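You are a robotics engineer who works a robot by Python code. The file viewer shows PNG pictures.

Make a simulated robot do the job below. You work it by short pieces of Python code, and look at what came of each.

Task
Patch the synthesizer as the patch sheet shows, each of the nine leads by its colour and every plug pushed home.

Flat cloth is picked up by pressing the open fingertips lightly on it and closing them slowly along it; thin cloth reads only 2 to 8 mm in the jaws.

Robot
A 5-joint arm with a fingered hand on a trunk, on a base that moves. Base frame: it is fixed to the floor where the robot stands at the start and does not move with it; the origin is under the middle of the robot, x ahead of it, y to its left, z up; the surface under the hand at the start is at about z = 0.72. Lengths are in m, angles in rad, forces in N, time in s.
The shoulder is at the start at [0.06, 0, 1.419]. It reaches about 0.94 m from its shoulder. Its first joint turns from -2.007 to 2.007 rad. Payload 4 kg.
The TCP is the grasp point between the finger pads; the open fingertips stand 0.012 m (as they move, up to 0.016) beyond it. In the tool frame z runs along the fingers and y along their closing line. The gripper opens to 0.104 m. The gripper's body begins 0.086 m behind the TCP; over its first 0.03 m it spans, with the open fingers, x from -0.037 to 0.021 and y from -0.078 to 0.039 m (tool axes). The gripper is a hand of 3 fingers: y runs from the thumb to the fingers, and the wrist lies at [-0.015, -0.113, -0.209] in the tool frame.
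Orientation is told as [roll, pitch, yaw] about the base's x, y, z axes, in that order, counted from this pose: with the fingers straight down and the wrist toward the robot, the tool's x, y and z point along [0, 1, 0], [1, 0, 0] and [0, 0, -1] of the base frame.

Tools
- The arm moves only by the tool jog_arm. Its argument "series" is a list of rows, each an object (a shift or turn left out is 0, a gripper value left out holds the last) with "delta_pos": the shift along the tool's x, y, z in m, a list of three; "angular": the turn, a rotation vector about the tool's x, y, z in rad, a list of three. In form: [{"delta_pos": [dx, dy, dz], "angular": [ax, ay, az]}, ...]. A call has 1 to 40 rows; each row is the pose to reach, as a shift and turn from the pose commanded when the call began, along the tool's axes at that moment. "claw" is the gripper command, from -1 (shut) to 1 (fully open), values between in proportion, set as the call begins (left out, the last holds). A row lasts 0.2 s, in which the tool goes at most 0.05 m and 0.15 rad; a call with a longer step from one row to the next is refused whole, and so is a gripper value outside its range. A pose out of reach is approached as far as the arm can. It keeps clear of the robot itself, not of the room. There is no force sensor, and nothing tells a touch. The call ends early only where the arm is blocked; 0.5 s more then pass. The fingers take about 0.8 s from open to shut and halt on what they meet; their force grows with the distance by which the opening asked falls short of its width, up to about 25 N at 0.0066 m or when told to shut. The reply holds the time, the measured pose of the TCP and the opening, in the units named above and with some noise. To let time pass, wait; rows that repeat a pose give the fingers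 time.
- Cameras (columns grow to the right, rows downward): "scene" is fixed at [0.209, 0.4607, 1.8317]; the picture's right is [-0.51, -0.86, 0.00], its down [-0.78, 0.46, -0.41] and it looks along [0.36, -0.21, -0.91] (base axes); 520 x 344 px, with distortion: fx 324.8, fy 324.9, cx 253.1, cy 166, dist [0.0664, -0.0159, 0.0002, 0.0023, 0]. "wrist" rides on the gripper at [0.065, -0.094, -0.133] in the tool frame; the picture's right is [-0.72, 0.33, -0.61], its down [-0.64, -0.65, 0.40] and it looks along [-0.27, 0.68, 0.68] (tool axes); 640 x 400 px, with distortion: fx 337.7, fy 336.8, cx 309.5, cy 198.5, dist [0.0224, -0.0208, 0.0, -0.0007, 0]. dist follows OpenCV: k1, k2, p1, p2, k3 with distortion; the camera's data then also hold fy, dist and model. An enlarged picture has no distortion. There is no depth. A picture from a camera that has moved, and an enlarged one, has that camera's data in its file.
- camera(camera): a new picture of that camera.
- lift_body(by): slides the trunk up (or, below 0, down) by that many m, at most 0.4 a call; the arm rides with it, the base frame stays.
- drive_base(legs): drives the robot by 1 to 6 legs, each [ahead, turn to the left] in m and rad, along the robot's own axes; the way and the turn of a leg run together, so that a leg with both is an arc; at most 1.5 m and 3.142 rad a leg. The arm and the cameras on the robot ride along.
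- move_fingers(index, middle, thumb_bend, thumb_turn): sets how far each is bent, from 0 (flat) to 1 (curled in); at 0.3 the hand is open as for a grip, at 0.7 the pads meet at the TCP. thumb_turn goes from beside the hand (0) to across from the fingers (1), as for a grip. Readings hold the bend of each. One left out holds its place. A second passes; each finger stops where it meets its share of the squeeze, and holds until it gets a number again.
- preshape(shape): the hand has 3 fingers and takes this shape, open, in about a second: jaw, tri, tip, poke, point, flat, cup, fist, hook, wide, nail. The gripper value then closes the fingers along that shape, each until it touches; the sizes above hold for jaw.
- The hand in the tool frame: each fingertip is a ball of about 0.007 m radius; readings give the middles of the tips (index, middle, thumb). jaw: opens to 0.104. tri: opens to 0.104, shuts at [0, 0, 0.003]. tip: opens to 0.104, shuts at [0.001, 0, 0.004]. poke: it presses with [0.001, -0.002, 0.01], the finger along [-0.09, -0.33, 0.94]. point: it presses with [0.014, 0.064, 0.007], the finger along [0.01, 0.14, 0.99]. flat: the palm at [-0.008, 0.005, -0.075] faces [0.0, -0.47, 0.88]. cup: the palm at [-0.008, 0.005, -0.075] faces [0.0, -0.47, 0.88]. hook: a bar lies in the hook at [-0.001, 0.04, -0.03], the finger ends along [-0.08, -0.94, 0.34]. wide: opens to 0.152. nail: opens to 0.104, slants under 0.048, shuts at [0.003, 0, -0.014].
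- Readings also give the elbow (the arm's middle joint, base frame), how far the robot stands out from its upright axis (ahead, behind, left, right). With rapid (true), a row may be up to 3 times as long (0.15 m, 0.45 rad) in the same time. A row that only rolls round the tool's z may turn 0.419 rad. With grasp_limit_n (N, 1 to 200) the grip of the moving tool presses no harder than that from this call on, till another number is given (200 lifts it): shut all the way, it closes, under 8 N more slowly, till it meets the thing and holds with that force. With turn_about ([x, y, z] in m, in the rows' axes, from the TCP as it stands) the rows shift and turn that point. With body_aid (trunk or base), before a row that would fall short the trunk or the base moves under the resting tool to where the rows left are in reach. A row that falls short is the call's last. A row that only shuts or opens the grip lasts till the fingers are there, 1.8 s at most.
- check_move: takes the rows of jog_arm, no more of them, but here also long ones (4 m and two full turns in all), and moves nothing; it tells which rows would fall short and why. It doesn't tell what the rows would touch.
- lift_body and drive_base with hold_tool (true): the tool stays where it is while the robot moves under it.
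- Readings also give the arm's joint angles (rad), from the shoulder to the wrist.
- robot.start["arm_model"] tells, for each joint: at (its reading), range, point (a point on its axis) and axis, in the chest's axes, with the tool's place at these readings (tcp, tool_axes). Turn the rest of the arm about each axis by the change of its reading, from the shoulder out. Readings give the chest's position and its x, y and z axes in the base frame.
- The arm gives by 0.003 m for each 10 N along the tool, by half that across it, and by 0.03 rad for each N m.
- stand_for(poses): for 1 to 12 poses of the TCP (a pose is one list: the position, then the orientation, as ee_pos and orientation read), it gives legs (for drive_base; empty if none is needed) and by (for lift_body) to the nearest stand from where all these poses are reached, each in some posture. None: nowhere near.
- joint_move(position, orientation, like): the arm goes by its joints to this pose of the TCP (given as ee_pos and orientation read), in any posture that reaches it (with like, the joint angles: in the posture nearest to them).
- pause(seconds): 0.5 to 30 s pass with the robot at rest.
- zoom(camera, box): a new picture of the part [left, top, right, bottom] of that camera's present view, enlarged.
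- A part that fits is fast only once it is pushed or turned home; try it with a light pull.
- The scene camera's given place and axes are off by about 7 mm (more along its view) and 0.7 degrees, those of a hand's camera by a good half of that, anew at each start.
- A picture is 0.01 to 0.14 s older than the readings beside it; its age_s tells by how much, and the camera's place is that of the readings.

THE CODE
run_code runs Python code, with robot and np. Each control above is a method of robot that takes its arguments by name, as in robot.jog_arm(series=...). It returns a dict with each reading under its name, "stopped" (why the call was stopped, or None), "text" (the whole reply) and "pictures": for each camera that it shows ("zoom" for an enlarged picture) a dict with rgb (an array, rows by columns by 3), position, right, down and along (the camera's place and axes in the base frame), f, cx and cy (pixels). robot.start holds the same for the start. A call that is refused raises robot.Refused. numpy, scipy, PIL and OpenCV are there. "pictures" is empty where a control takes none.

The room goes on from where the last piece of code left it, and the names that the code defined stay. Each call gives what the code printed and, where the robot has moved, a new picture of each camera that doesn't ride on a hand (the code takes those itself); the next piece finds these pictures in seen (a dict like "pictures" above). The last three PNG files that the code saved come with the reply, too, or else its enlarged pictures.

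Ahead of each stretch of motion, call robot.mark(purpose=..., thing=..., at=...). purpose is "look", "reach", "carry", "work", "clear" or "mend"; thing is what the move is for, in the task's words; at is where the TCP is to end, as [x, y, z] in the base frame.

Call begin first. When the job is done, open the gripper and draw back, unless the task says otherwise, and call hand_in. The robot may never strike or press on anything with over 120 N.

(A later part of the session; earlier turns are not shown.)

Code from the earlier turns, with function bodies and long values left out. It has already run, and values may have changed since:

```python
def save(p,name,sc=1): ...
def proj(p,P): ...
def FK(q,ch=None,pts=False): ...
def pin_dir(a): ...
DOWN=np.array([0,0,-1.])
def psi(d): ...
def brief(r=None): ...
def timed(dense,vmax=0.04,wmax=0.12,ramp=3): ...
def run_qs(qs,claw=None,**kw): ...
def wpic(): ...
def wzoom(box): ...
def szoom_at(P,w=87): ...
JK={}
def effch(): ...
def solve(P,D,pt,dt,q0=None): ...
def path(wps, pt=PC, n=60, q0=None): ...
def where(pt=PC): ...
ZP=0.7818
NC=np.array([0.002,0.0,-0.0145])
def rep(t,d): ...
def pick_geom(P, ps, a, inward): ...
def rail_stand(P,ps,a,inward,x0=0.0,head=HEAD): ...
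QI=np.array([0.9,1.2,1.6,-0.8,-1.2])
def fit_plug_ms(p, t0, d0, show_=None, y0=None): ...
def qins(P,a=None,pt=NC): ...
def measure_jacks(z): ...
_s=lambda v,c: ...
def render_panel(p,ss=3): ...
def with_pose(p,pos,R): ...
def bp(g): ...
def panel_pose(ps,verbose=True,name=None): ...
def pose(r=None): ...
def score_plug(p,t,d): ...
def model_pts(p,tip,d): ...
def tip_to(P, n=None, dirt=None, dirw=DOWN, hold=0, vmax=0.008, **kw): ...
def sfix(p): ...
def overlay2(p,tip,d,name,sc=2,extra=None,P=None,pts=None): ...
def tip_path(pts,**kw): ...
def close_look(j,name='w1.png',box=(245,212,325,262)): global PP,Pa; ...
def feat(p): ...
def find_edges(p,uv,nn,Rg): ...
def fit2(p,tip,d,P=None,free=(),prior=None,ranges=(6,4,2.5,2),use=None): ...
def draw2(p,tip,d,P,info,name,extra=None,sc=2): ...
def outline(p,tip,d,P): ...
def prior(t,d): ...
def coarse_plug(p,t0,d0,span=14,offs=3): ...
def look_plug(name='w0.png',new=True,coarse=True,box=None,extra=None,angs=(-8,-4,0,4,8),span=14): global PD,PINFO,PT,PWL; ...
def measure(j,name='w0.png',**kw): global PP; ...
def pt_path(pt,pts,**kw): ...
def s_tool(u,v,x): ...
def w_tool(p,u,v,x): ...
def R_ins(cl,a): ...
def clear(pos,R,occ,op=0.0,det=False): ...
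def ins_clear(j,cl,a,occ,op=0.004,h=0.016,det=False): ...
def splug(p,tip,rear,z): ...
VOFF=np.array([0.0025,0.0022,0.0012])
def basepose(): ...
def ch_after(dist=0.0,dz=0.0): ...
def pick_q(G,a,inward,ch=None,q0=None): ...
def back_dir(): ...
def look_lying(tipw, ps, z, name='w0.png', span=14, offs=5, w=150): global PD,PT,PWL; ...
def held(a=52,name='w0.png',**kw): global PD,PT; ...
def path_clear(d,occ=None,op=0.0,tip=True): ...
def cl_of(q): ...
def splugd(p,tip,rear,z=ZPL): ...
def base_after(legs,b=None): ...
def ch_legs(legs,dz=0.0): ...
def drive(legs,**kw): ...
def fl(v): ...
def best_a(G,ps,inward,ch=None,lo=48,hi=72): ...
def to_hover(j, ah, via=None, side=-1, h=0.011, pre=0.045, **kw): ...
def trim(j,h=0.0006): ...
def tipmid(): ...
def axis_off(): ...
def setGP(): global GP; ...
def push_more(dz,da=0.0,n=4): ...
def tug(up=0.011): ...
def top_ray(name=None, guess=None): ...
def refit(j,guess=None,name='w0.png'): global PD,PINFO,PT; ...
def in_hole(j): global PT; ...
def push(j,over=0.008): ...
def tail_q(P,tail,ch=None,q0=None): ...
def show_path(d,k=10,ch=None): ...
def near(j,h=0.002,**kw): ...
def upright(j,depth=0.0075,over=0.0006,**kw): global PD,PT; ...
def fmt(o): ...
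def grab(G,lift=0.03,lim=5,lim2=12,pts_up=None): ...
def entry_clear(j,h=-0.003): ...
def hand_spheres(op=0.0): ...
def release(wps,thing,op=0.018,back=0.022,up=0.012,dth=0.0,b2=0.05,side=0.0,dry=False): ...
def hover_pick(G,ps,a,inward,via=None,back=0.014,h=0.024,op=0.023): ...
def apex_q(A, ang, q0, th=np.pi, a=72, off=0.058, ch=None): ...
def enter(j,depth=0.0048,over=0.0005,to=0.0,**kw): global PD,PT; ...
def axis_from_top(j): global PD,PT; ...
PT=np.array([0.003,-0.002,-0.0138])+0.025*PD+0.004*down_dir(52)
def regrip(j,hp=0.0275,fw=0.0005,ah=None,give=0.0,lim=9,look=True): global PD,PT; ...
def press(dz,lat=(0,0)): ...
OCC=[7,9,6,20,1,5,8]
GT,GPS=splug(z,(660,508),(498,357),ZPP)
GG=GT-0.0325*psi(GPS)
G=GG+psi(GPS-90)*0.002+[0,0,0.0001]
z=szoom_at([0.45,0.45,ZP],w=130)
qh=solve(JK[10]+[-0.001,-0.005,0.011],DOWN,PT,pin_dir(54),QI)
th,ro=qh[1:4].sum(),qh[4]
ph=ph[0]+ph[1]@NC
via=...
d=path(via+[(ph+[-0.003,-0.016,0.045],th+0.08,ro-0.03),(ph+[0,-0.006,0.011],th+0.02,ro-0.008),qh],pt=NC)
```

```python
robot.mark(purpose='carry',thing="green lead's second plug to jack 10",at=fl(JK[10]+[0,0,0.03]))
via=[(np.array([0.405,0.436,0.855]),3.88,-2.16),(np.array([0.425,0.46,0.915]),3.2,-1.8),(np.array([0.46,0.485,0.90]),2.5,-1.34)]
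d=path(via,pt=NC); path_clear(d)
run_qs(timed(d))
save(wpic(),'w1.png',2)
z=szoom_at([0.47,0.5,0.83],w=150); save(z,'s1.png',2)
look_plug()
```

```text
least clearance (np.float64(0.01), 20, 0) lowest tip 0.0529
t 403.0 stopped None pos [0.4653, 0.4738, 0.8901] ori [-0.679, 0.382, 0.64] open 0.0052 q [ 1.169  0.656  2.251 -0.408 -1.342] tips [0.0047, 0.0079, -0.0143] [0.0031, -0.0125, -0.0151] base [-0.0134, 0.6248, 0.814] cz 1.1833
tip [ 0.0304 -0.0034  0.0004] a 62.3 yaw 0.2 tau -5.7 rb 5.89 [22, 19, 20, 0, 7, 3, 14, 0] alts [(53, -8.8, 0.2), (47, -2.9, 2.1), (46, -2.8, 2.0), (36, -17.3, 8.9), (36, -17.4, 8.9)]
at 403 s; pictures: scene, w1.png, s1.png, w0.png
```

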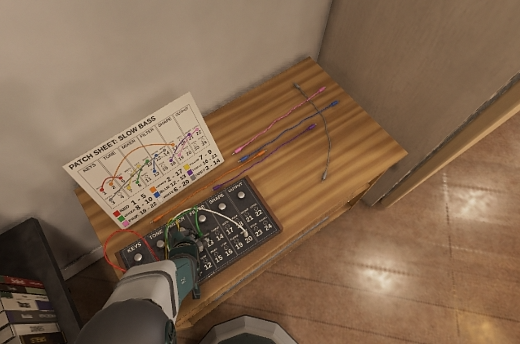

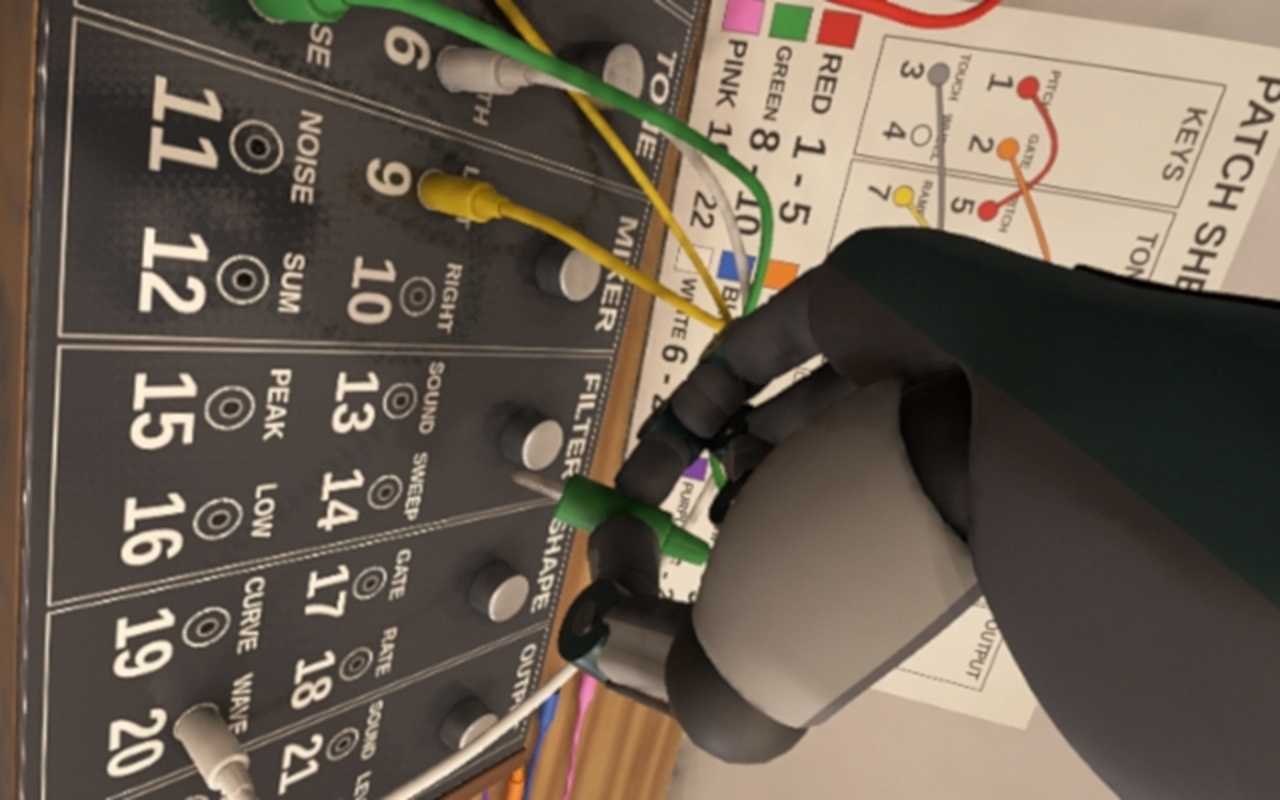

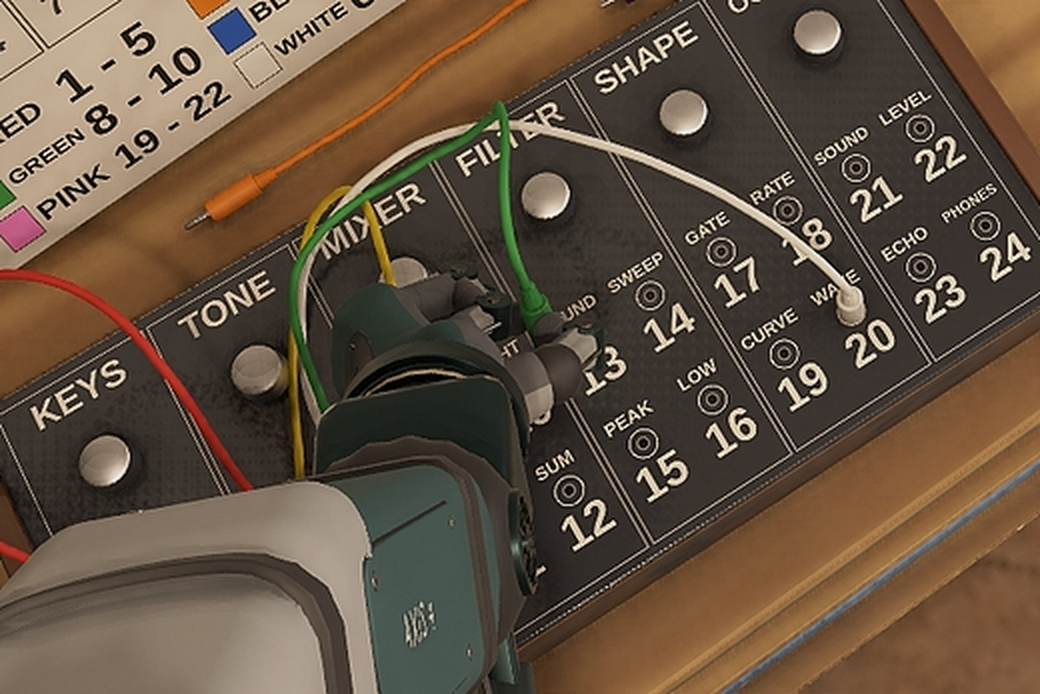

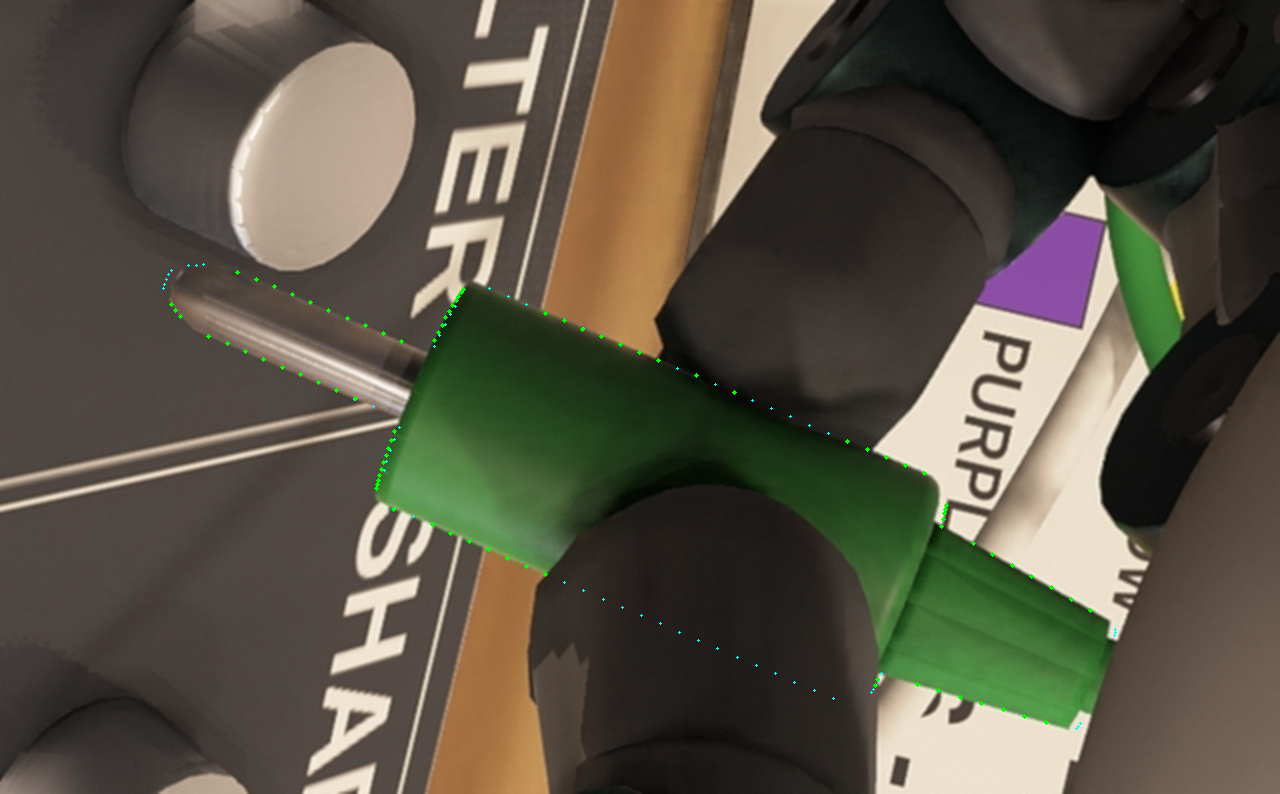

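```python
e=to_hover(10,53)
print(axis_off()); entry_clear(10)
save(wpic(),'w1.png',2)
```

```text
least clearance (np.float64(0.0229), 9, 59) lowest tip 0.0110
cl 28.4
t 404.7 stopped None pos [0.4835, 0.4884, 0.8161] ori [-0.927, 0.0, 0.492] open 0.005 q [ 1.14   1.077  2.227 -1.232 -1.147] tips [0.0047, 0.0079, -0.0143] [0.0018, -0.013, -0.0148] base [-0.0134, 0.6248, 0.814] cz 1.1833
panel: n 443 in 432 med 0.20 dx [ 1.5 -1.4  1.3 -1.6  1.4 -4.6] sd [0.02 0.01 0.01 0.19 0.2  0.17]
tip [ 0.0297 -0.0034  0.0016] a 62.9 yaw -1.6 tau -4.3 rb 5.92 [25, 16, 20, 0, 1, 7, 14, 6] alts [(58, -4.3, 0.3), (57, -4.5, 0.4), (54, -5.4, 1.3), (54, -5.5, 1.3), (48, 1.3, -4.6)]
tip - jack [-0.33 -8.82 11.58] axis [-0.106  0.137 -0.985] tilt 10.0
(np.float64(0.030950541685310407), array([-1.05951563e-03,  4.34393128e-06,  2.07506802e-03]))
at entry {9: 15.5}
seated {9: 9.1, 6: 7.1, 8: 19.1, 'panel': 6.6}
at 405 s; pictures: scene, w0.png, w1.png
```

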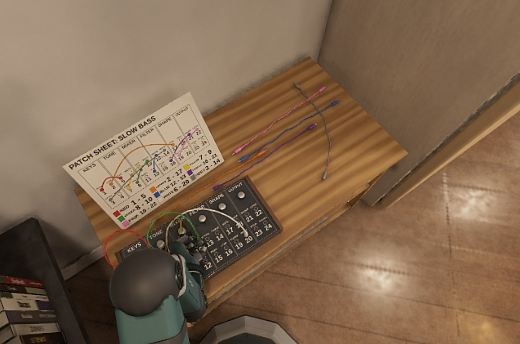

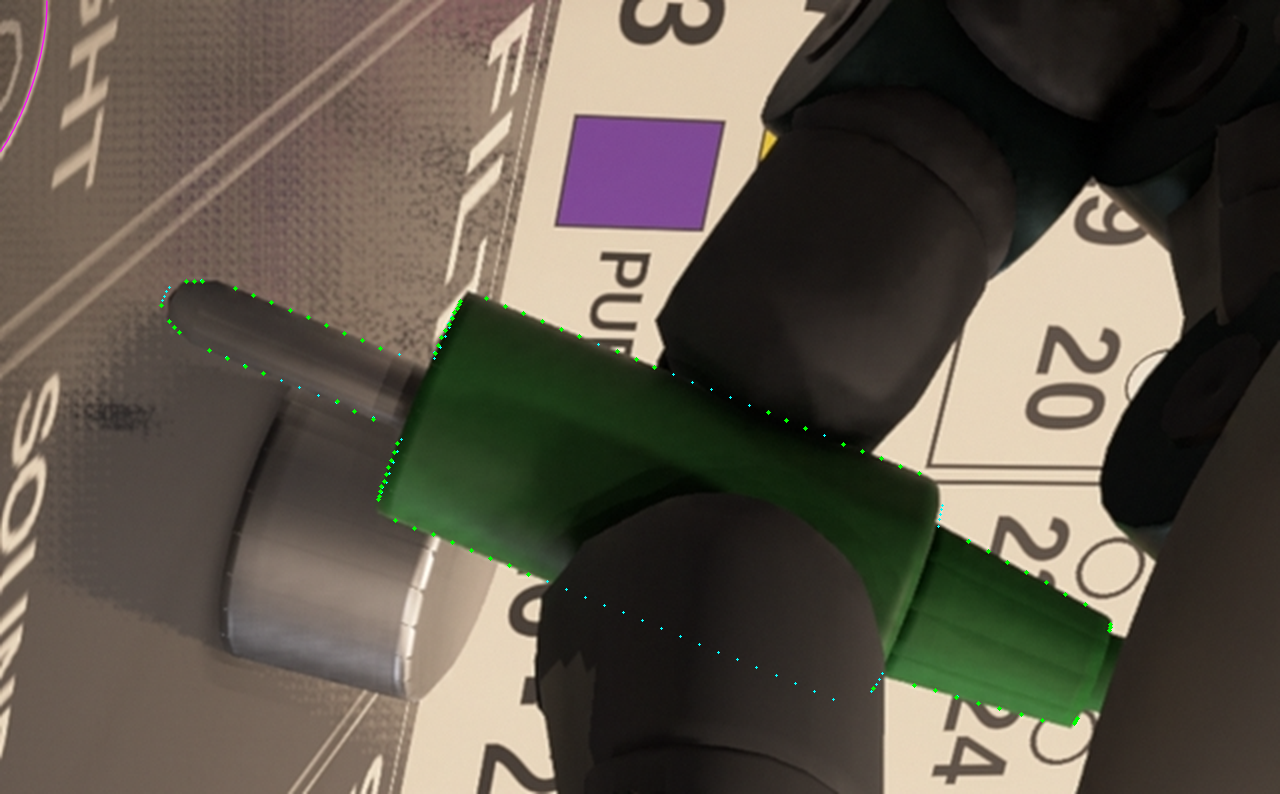

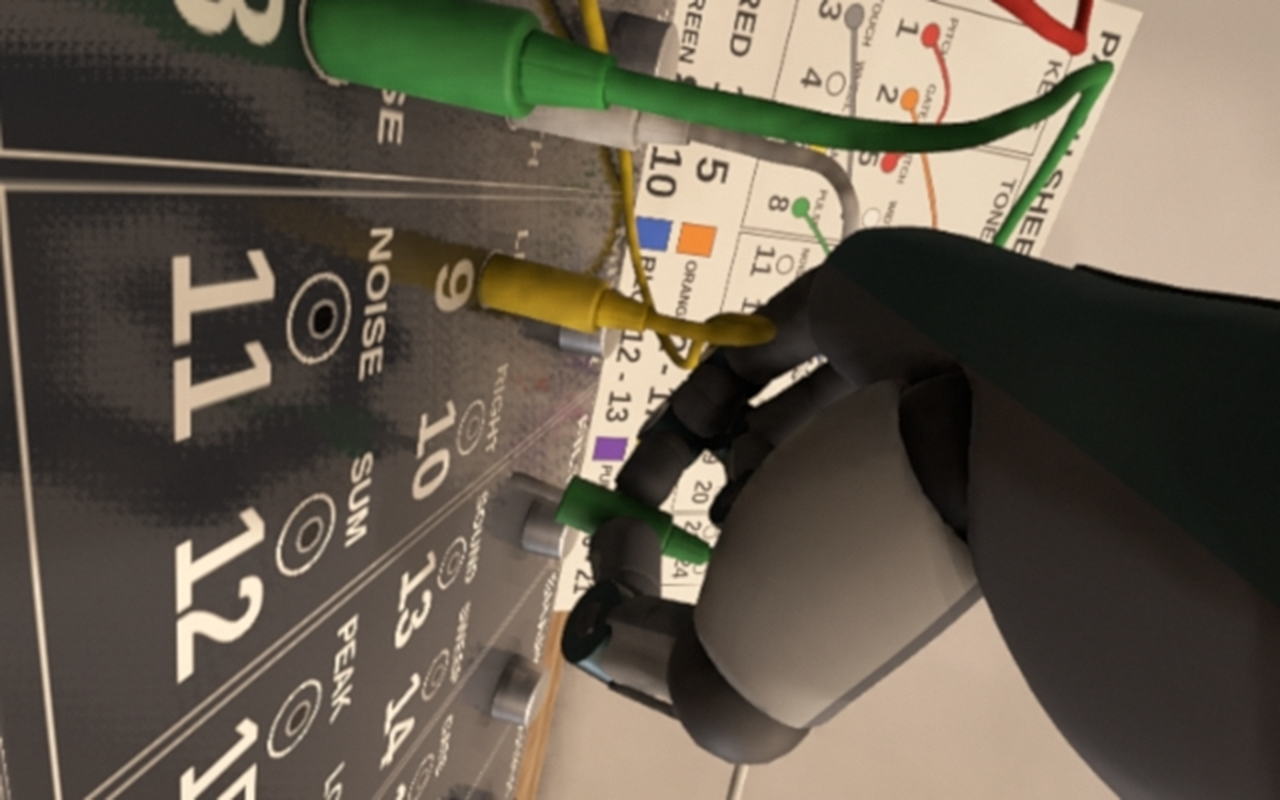

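```python
e=near(10)
```

```text
t 405.9 stopped None pos [0.4833, 0.4998, 0.8063] ori [-0.924, -0.001, 0.513] open 0.0049 q [ 1.117  1.107  2.215 -1.248 -1.143] tips [0.0047, 0.0079, -0.0143] [0.0018, -0.013, -0.0148] base [-0.0134, 0.6248, 0.814] cz 1.1832
panel: n 401 in 395 med 0.21 dx [ 2.9 -0.   1.6 -2.2  2.3 -1.8] sd [0.01 0.01 0.01 0.19 0.21 0.19]
tip [ 0.0297 -0.0033  0.0017] a 63.0 yaw -1.6 tau -4.0 rb 5.91 [27, 20, 20, 0, 0, 7, 14, 6] alts [(62, -4.2, 0.1), (61, -4.2, 0.2), (61, -4.2, 0.1), (60, -4.3, 0.2), (57, 1.9, -4.9)]
tip - jack [0.3  1.77 1.9 ] axis [-0.111  0.14  -0.984] tilt 10.3
(np.float64(0.030951051196981796), array([-1.10619842e-03,  8.04728426e-05,  2.17859314e-03]))
at 406 s; pictures: scene, w0.png
```

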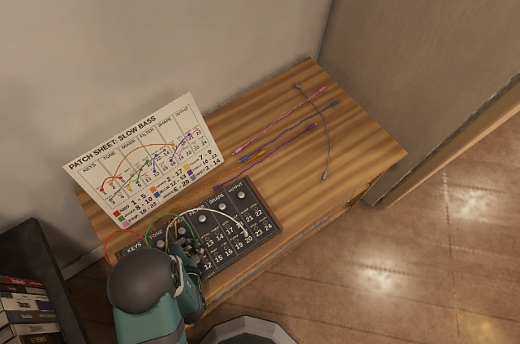

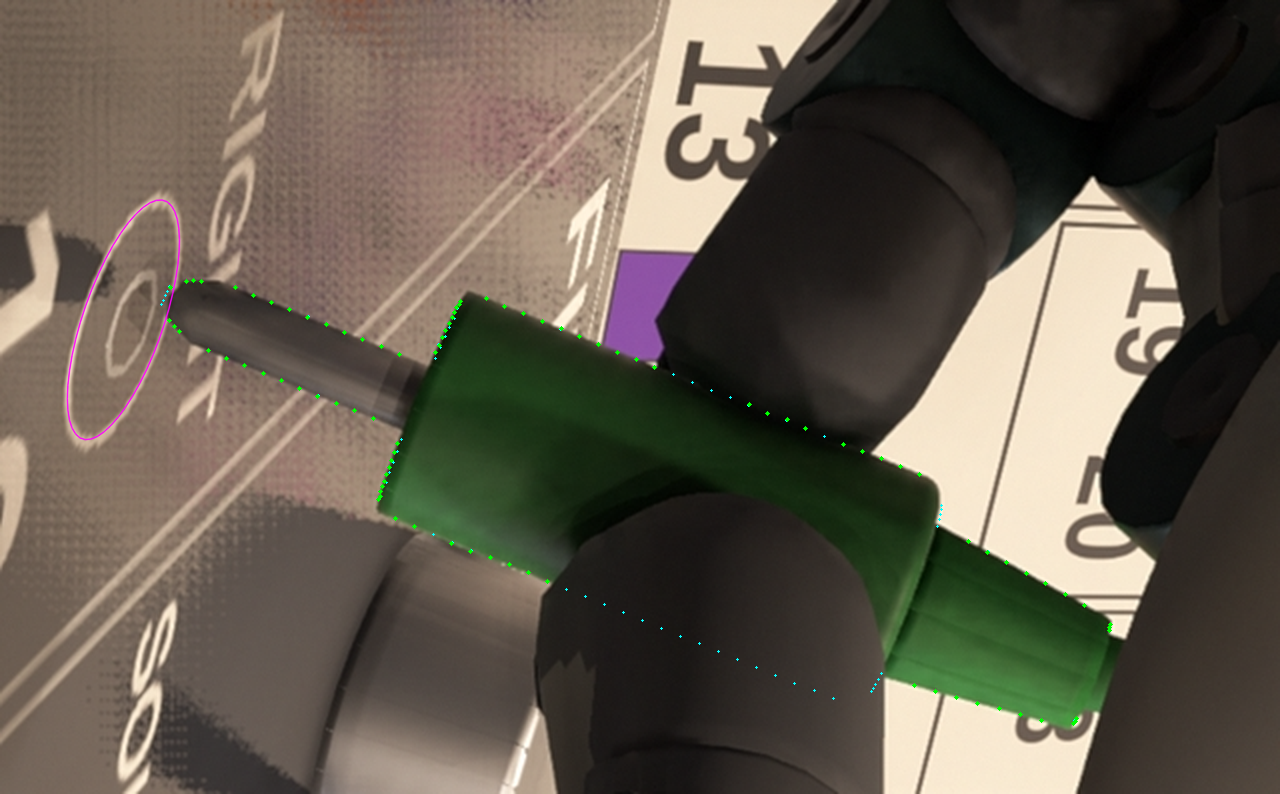

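```python
e=trim(10)
```

```text
t 406.3 stopped None pos [0.4826, 0.4985, 0.8076] ori [-0.925, 0.001, 0.51] open 0.0049 q [ 1.121  1.11   2.213 -1.25  -1.145] tips [0.0047, 0.0079, -0.0143] [0.0016, -0.0117, -0.0147] base [-0.0134, 0.6248, 0.814] cz 1.1833
panel: n 389 in 384 med 0.21 dx [ 2.1 -0.8  1.4 -1.8  2.5 -4. ] sd [0.01 0.01 0.01 0.2  0.21 0.2 ]
tip [ 0.0296 -0.003   0.0021] a 63.5 yaw -2.0 tau -3.5 rb 5.92 [27, 20, 20, 0, 5, 6, 10, 0] alts [(59, -3.7, 0.1), (59, -3.6, -1.0), (59, -3.9, -0.8)]
tip - jack [ 0.1  -0.32  0.8 ] axis [-0.121  0.143 -0.982] tilt 10.8
at 406 s; pictures: scene, w0.png
```

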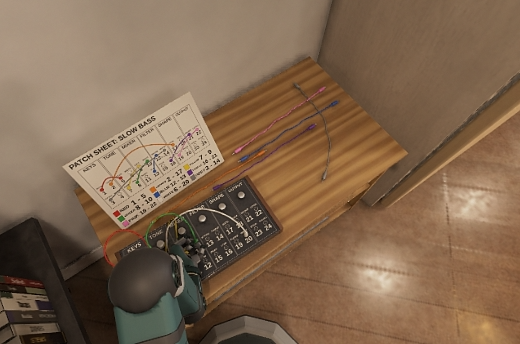

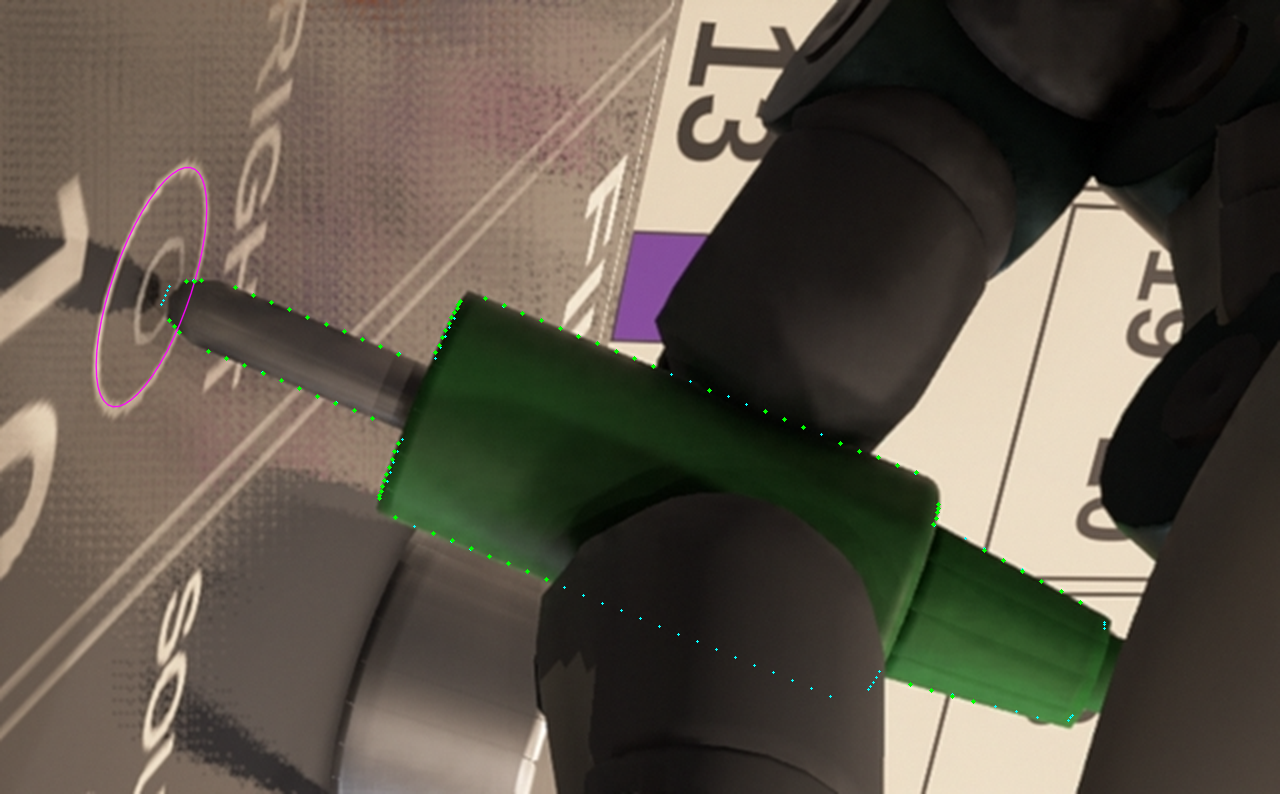

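```python
robot.mark(purpose='work',thing="green plug into jack 10",at=fl(pose()[0]+[0,0,-0.016]))
e=enter(10)
```

```text
t 407.5 stopped None pos [0.4784, 0.503, 0.8019] ori [-0.923, -0.003, 0.517] open 0.005 q [ 1.114  1.127  2.217 -1.272 -1.143] tips [0.0047, 0.0079, -0.0143] [0.0016, -0.0117, -0.0147] base [-0.0134, 0.6248, 0.814] cz 1.1833
panel: n 324 in 320 med 0.20 dx [ 1.7 -0.2  0.6 -1.9  3.  -4. ] sd [0.02 0.02 0.01 0.22 0.24 0.26]
tip [ 0.0265 -0.0034  0.0058] a 54.0 yaw -1.7 tau -10.9 rb 5.90 [19, 19, 20, 0, 8, 1, 14, 6] alts [(60, -10.7, -0.3), (60, -10.8, -0.2), (55, -8.6, -1.5), (51, -15.7, 3.2), (50, -15.5, 3.2)]
tip - jack [-1.86  0.84 -3.42] axis [-0.035  0.003 -0.999] tilt 2.0
pinch-jack [-0.1  0.7 26.8] (np.float64(0.030814894953919893), array([-0.00160686, -0.00062989,  0.00218324]))
at 408 s; pictures: scene, w0.png
```

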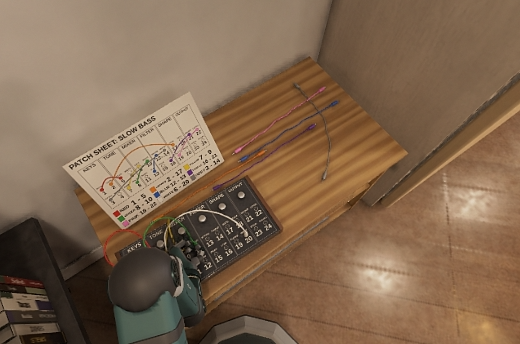

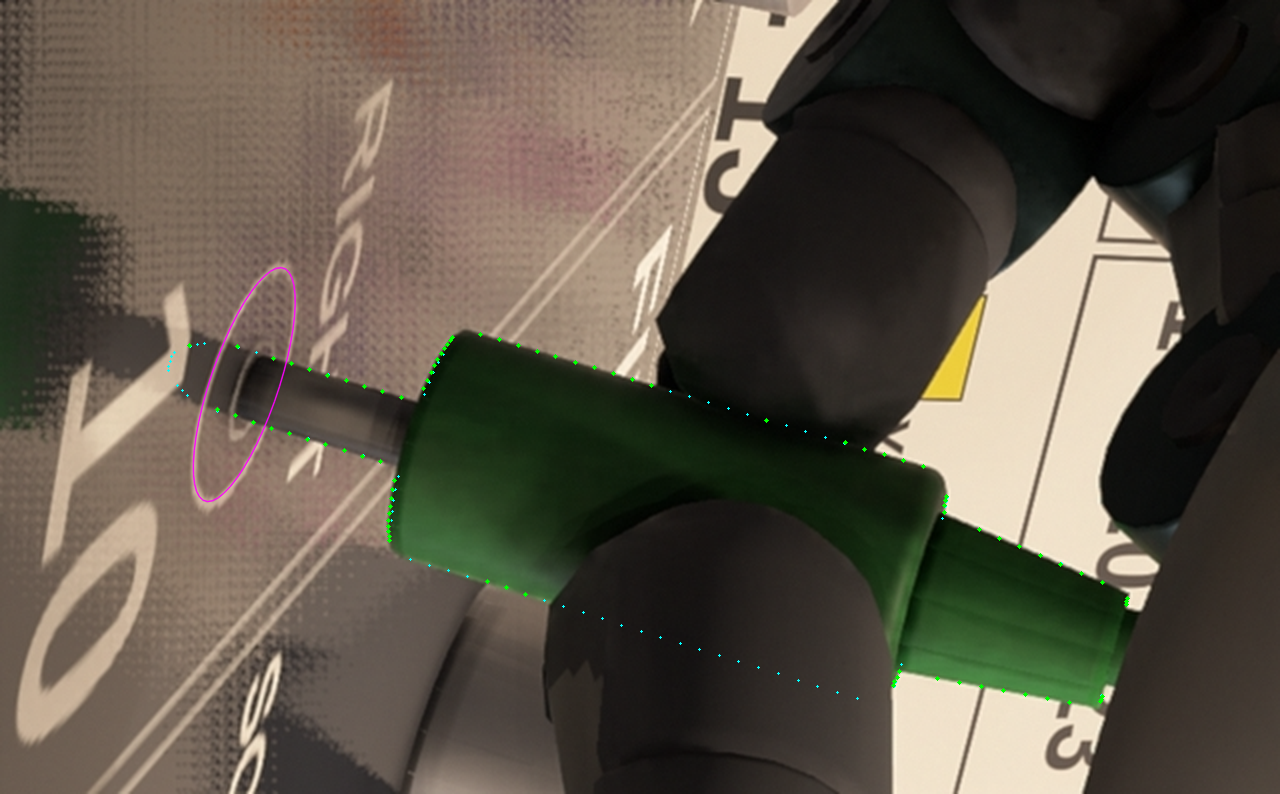

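```python
push(10,over=0.007)
```

```text
fit off by [-1.8  0.8] (np.float64(0.03074891206284404), array([-0.00253044,  0.00053174,  0.00351405]))
t 409.2 stopped None pos [0.4785, 0.5051, 0.7894] ori [-0.92, -0.009, 0.517] open 0.0039 q [ 1.108  1.168  2.189 -1.285 -1.134] tips [0.0033, 0.0088, -0.0131] [-0.0009, -0.0122, -0.0148] base [-0.0134, 0.6248, 0.812] cz 1.1829
pinch height 14.8 give 5.1
at 409 s; pictures: scene, w0.png
```

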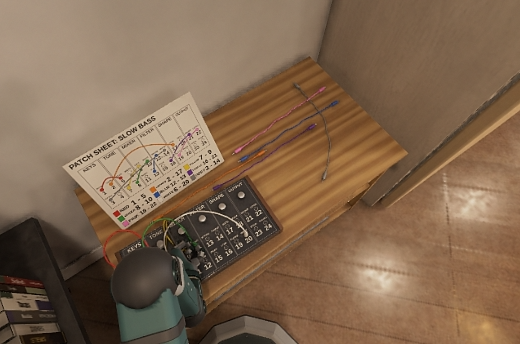

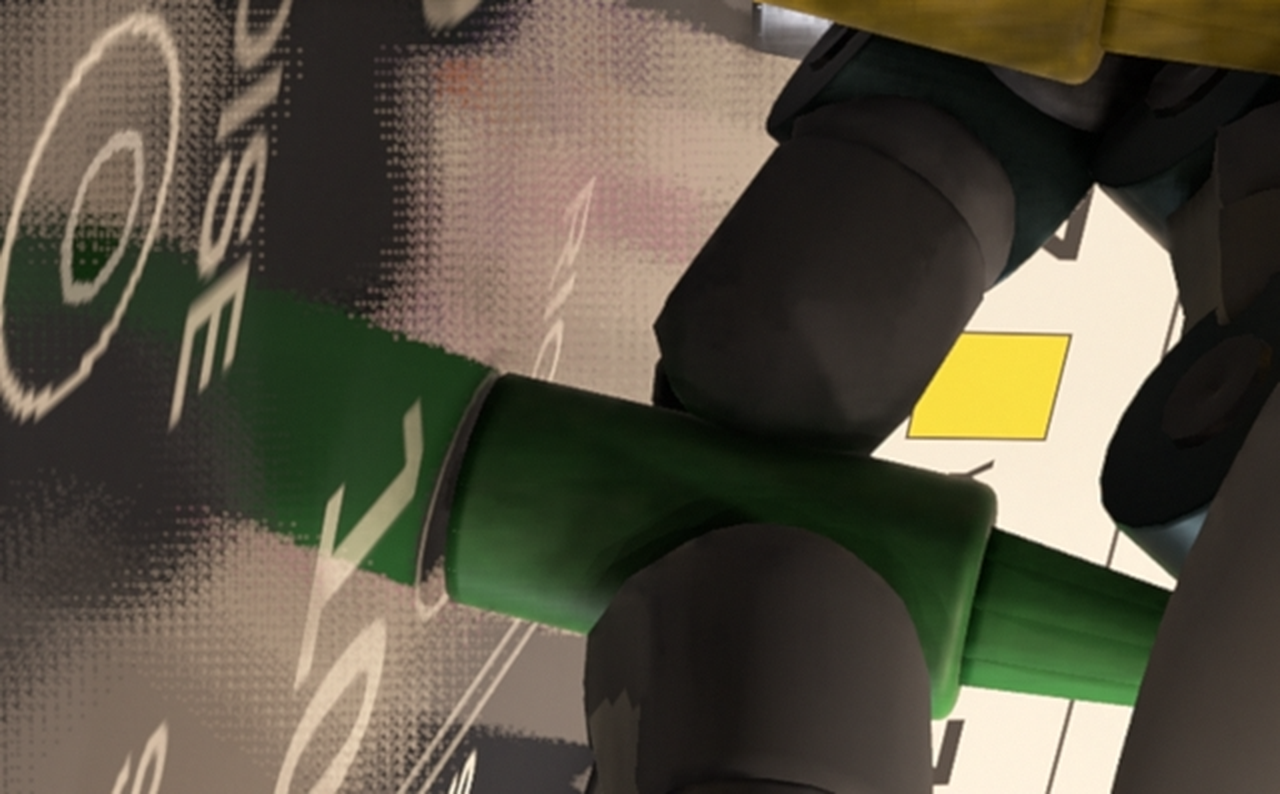

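```python
p=wpic(); save(p,'w1.png',2)
for j,n in ((10,'w0.png'),(9,'w2.png')):
    u,v=proj(p,JK[j])[0]; print(j,u,v)
    z=wzoom([u-53,v-33,u+54,v+34]); save(z,n,2)
```

```text
10 287.1885935009316 255.99508718105793
9 300.66078221307686 187.45409503299132
at 409 s; pictures: w1.png, w0.png, w2.png
```

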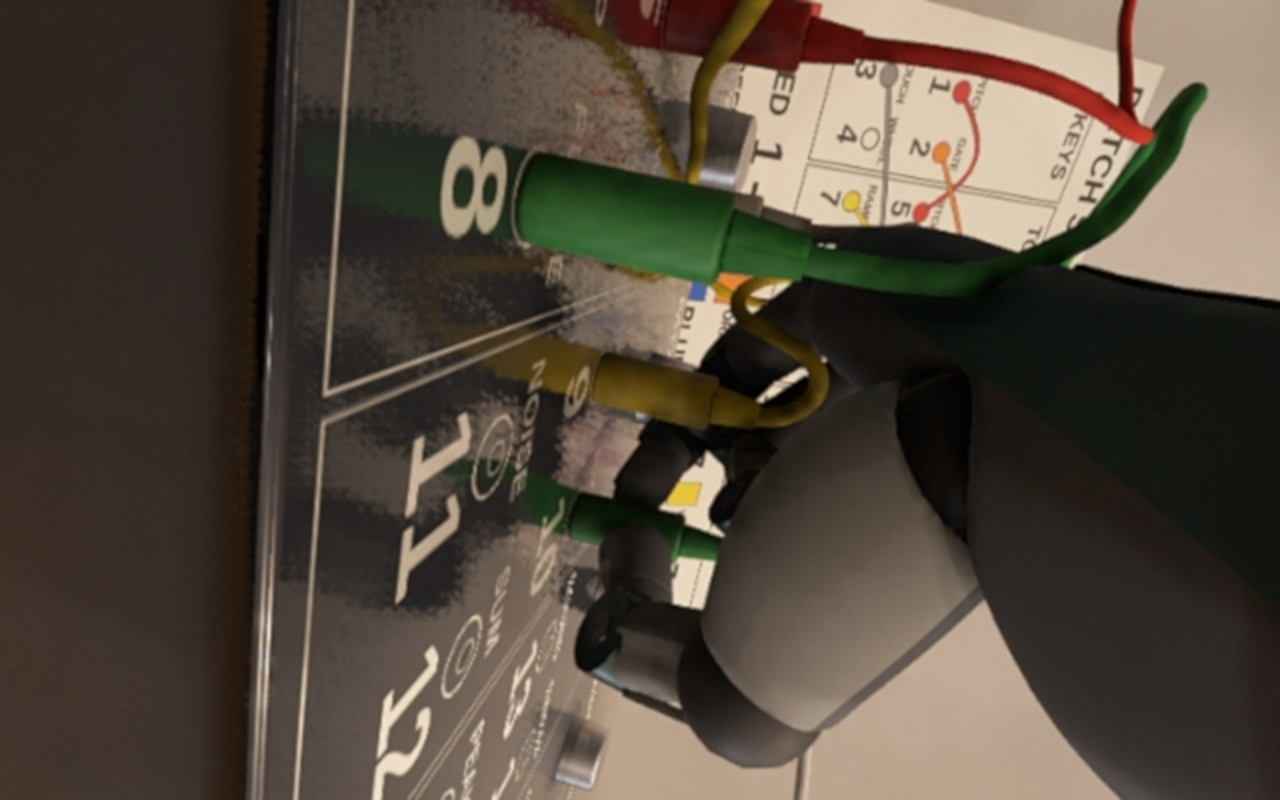

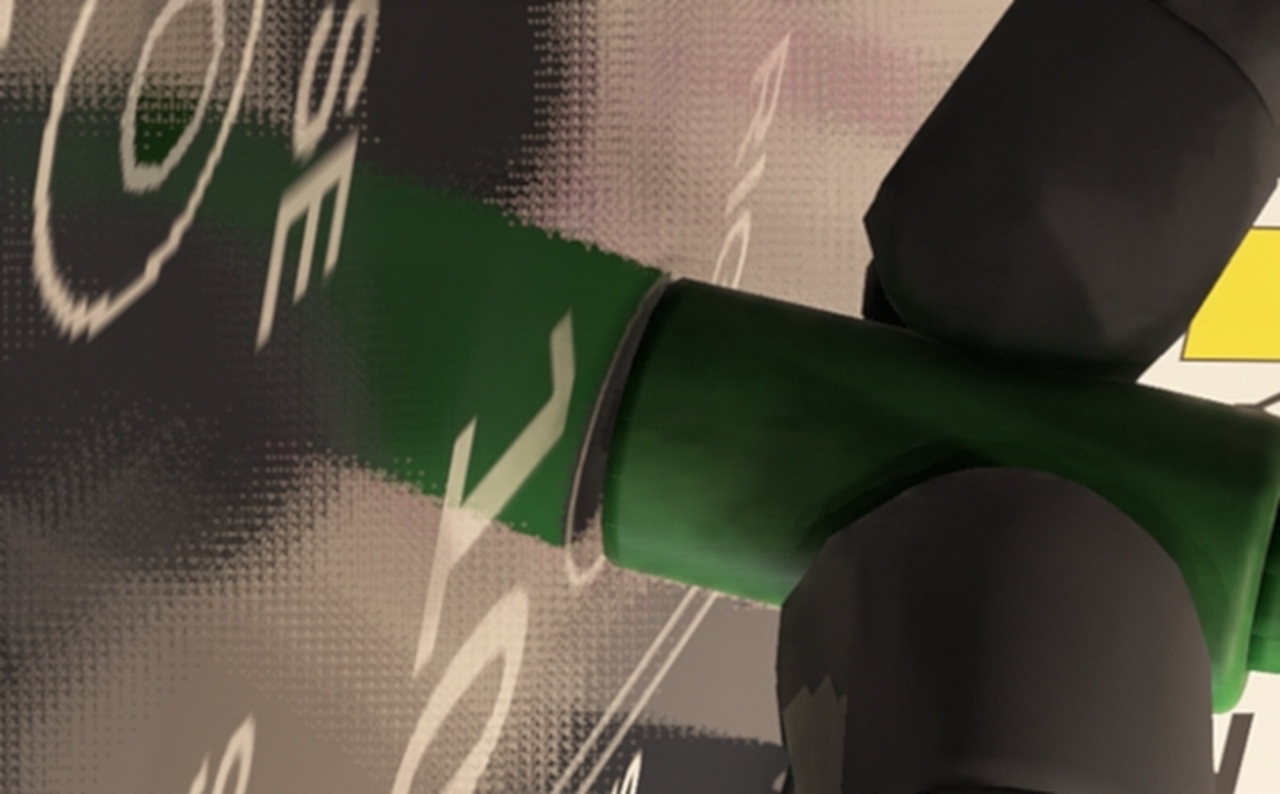

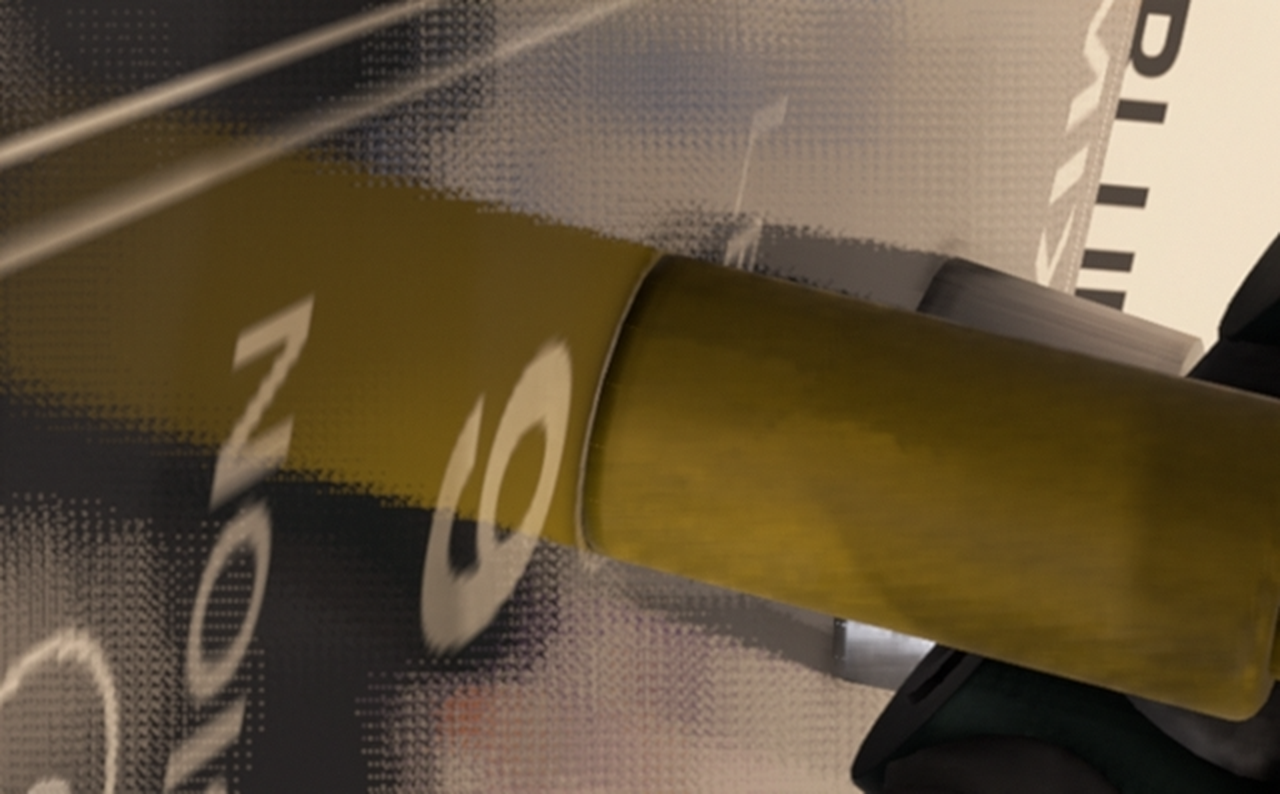

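```python
p=wpic(); print('picture down in world',np.round(p['down'],2))
press(0.004,lat=(0.0008,-0.0022))
p=wpic(); u,v=proj(p,JK[10])[0]; save(wzoom([u-53,v-33,u+54,v+34]),'w2.png',2)
```

```text
picture down in world [-0.22 -0.94  0.26]
t 410.9 stopped None pos [0.4787, 0.5033, 0.7862] ori [-0.921, -0.009, 0.516] open 0.0038 q [ 1.11   1.178  2.178 -1.285 -1.136] tips [0.0033, 0.0083, -0.0129] [-0.0009, -0.0113, -0.0161] base [-0.0134, 0.6248, 0.814] cz 1.1816
pinch height 11.8 give 0.8
at 411 s; pictures: scene, w0.png, w2.png
```

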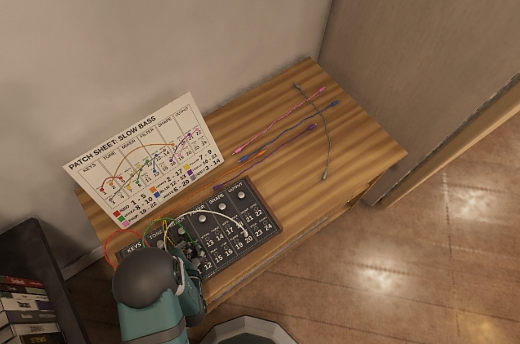

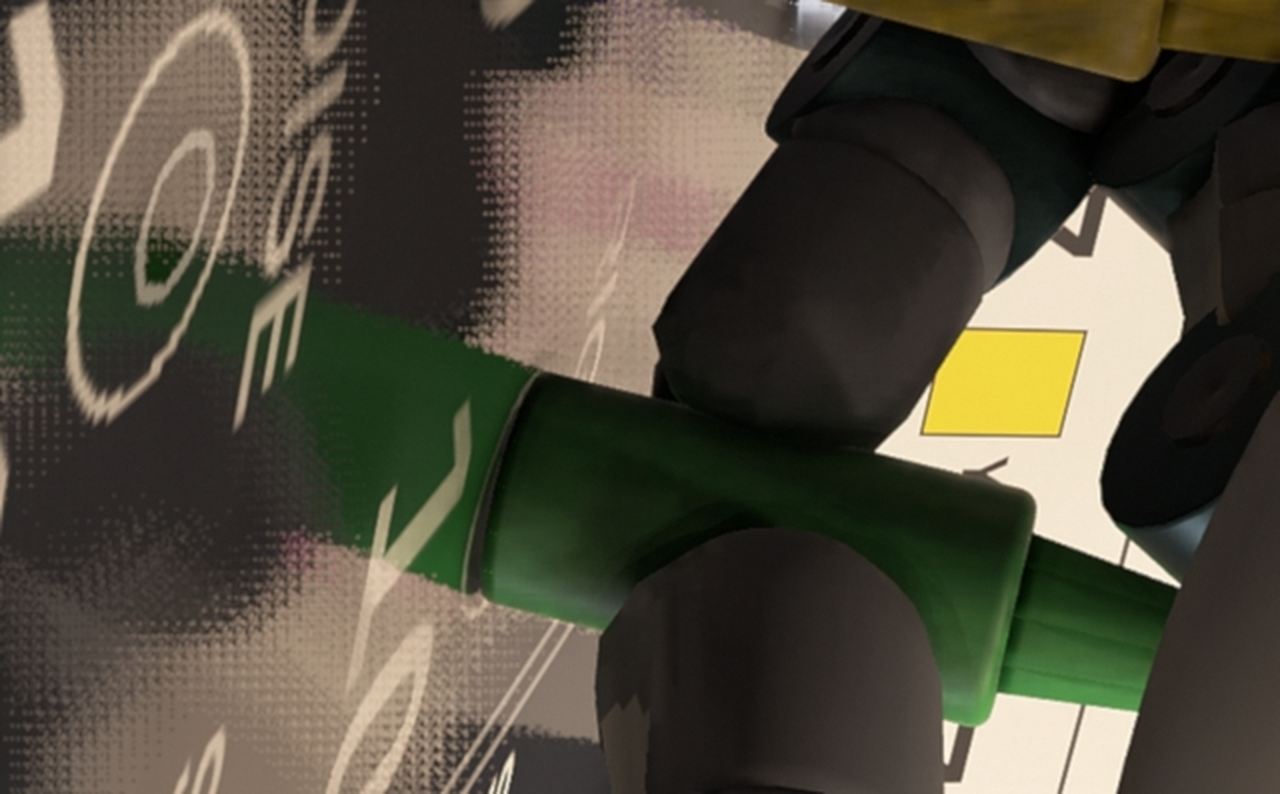

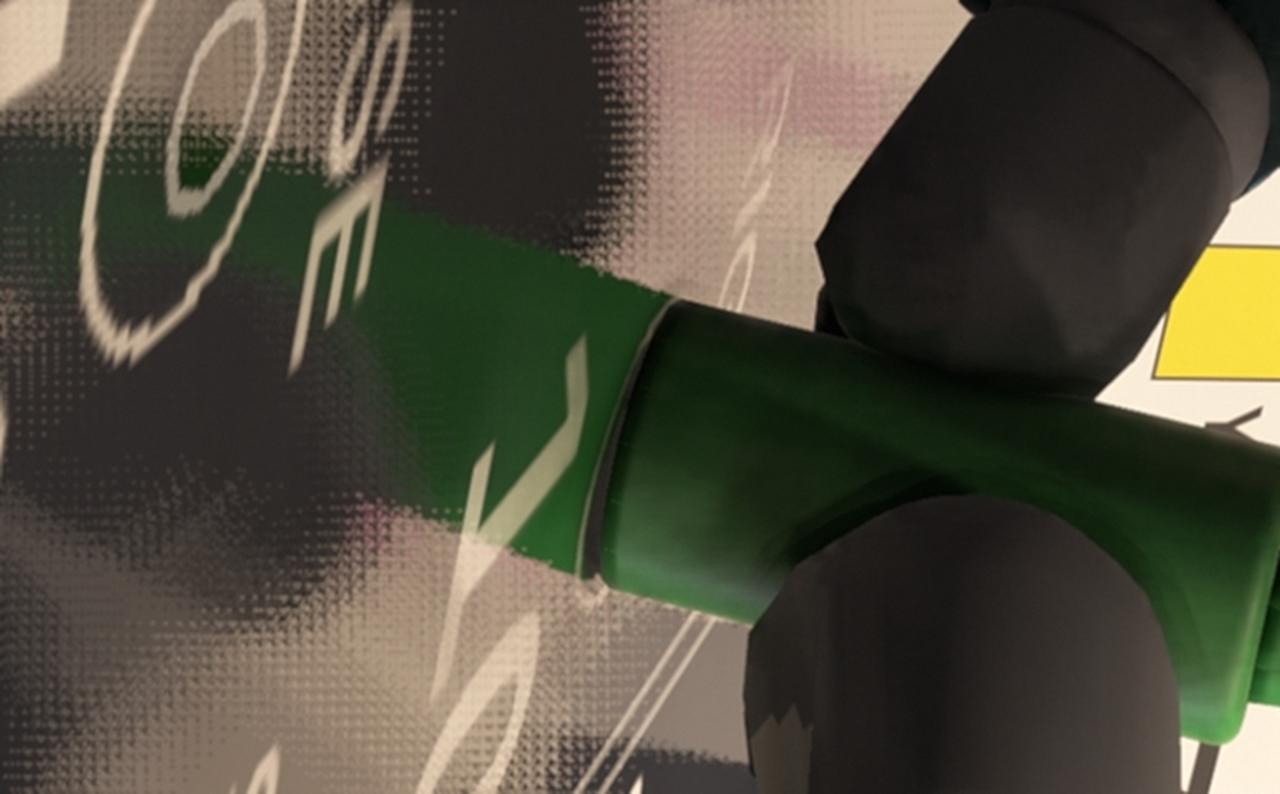

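```python
tug(0.010)
p=wpic(); u,v=proj(p,JK[10])[0]; save(wzoom([u-53,v-33,u+54,v+34]),'w2.png',2)
```

```text
t 412.3 stopped None pos [0.4782, 0.5039, 0.7897] ori [-0.926, 0.0, 0.518] open 0.004 q [ 1.112  1.166  2.192 -1.286 -1.145] tips [0.0037, 0.0089, -0.0124] [0.002, -0.0135, -0.0148] base [-0.0134, 0.6249, 0.814] cz 1.1823
rose 3.4 mm
at 413 s; pictures: scene, w0.png, w2.png
```

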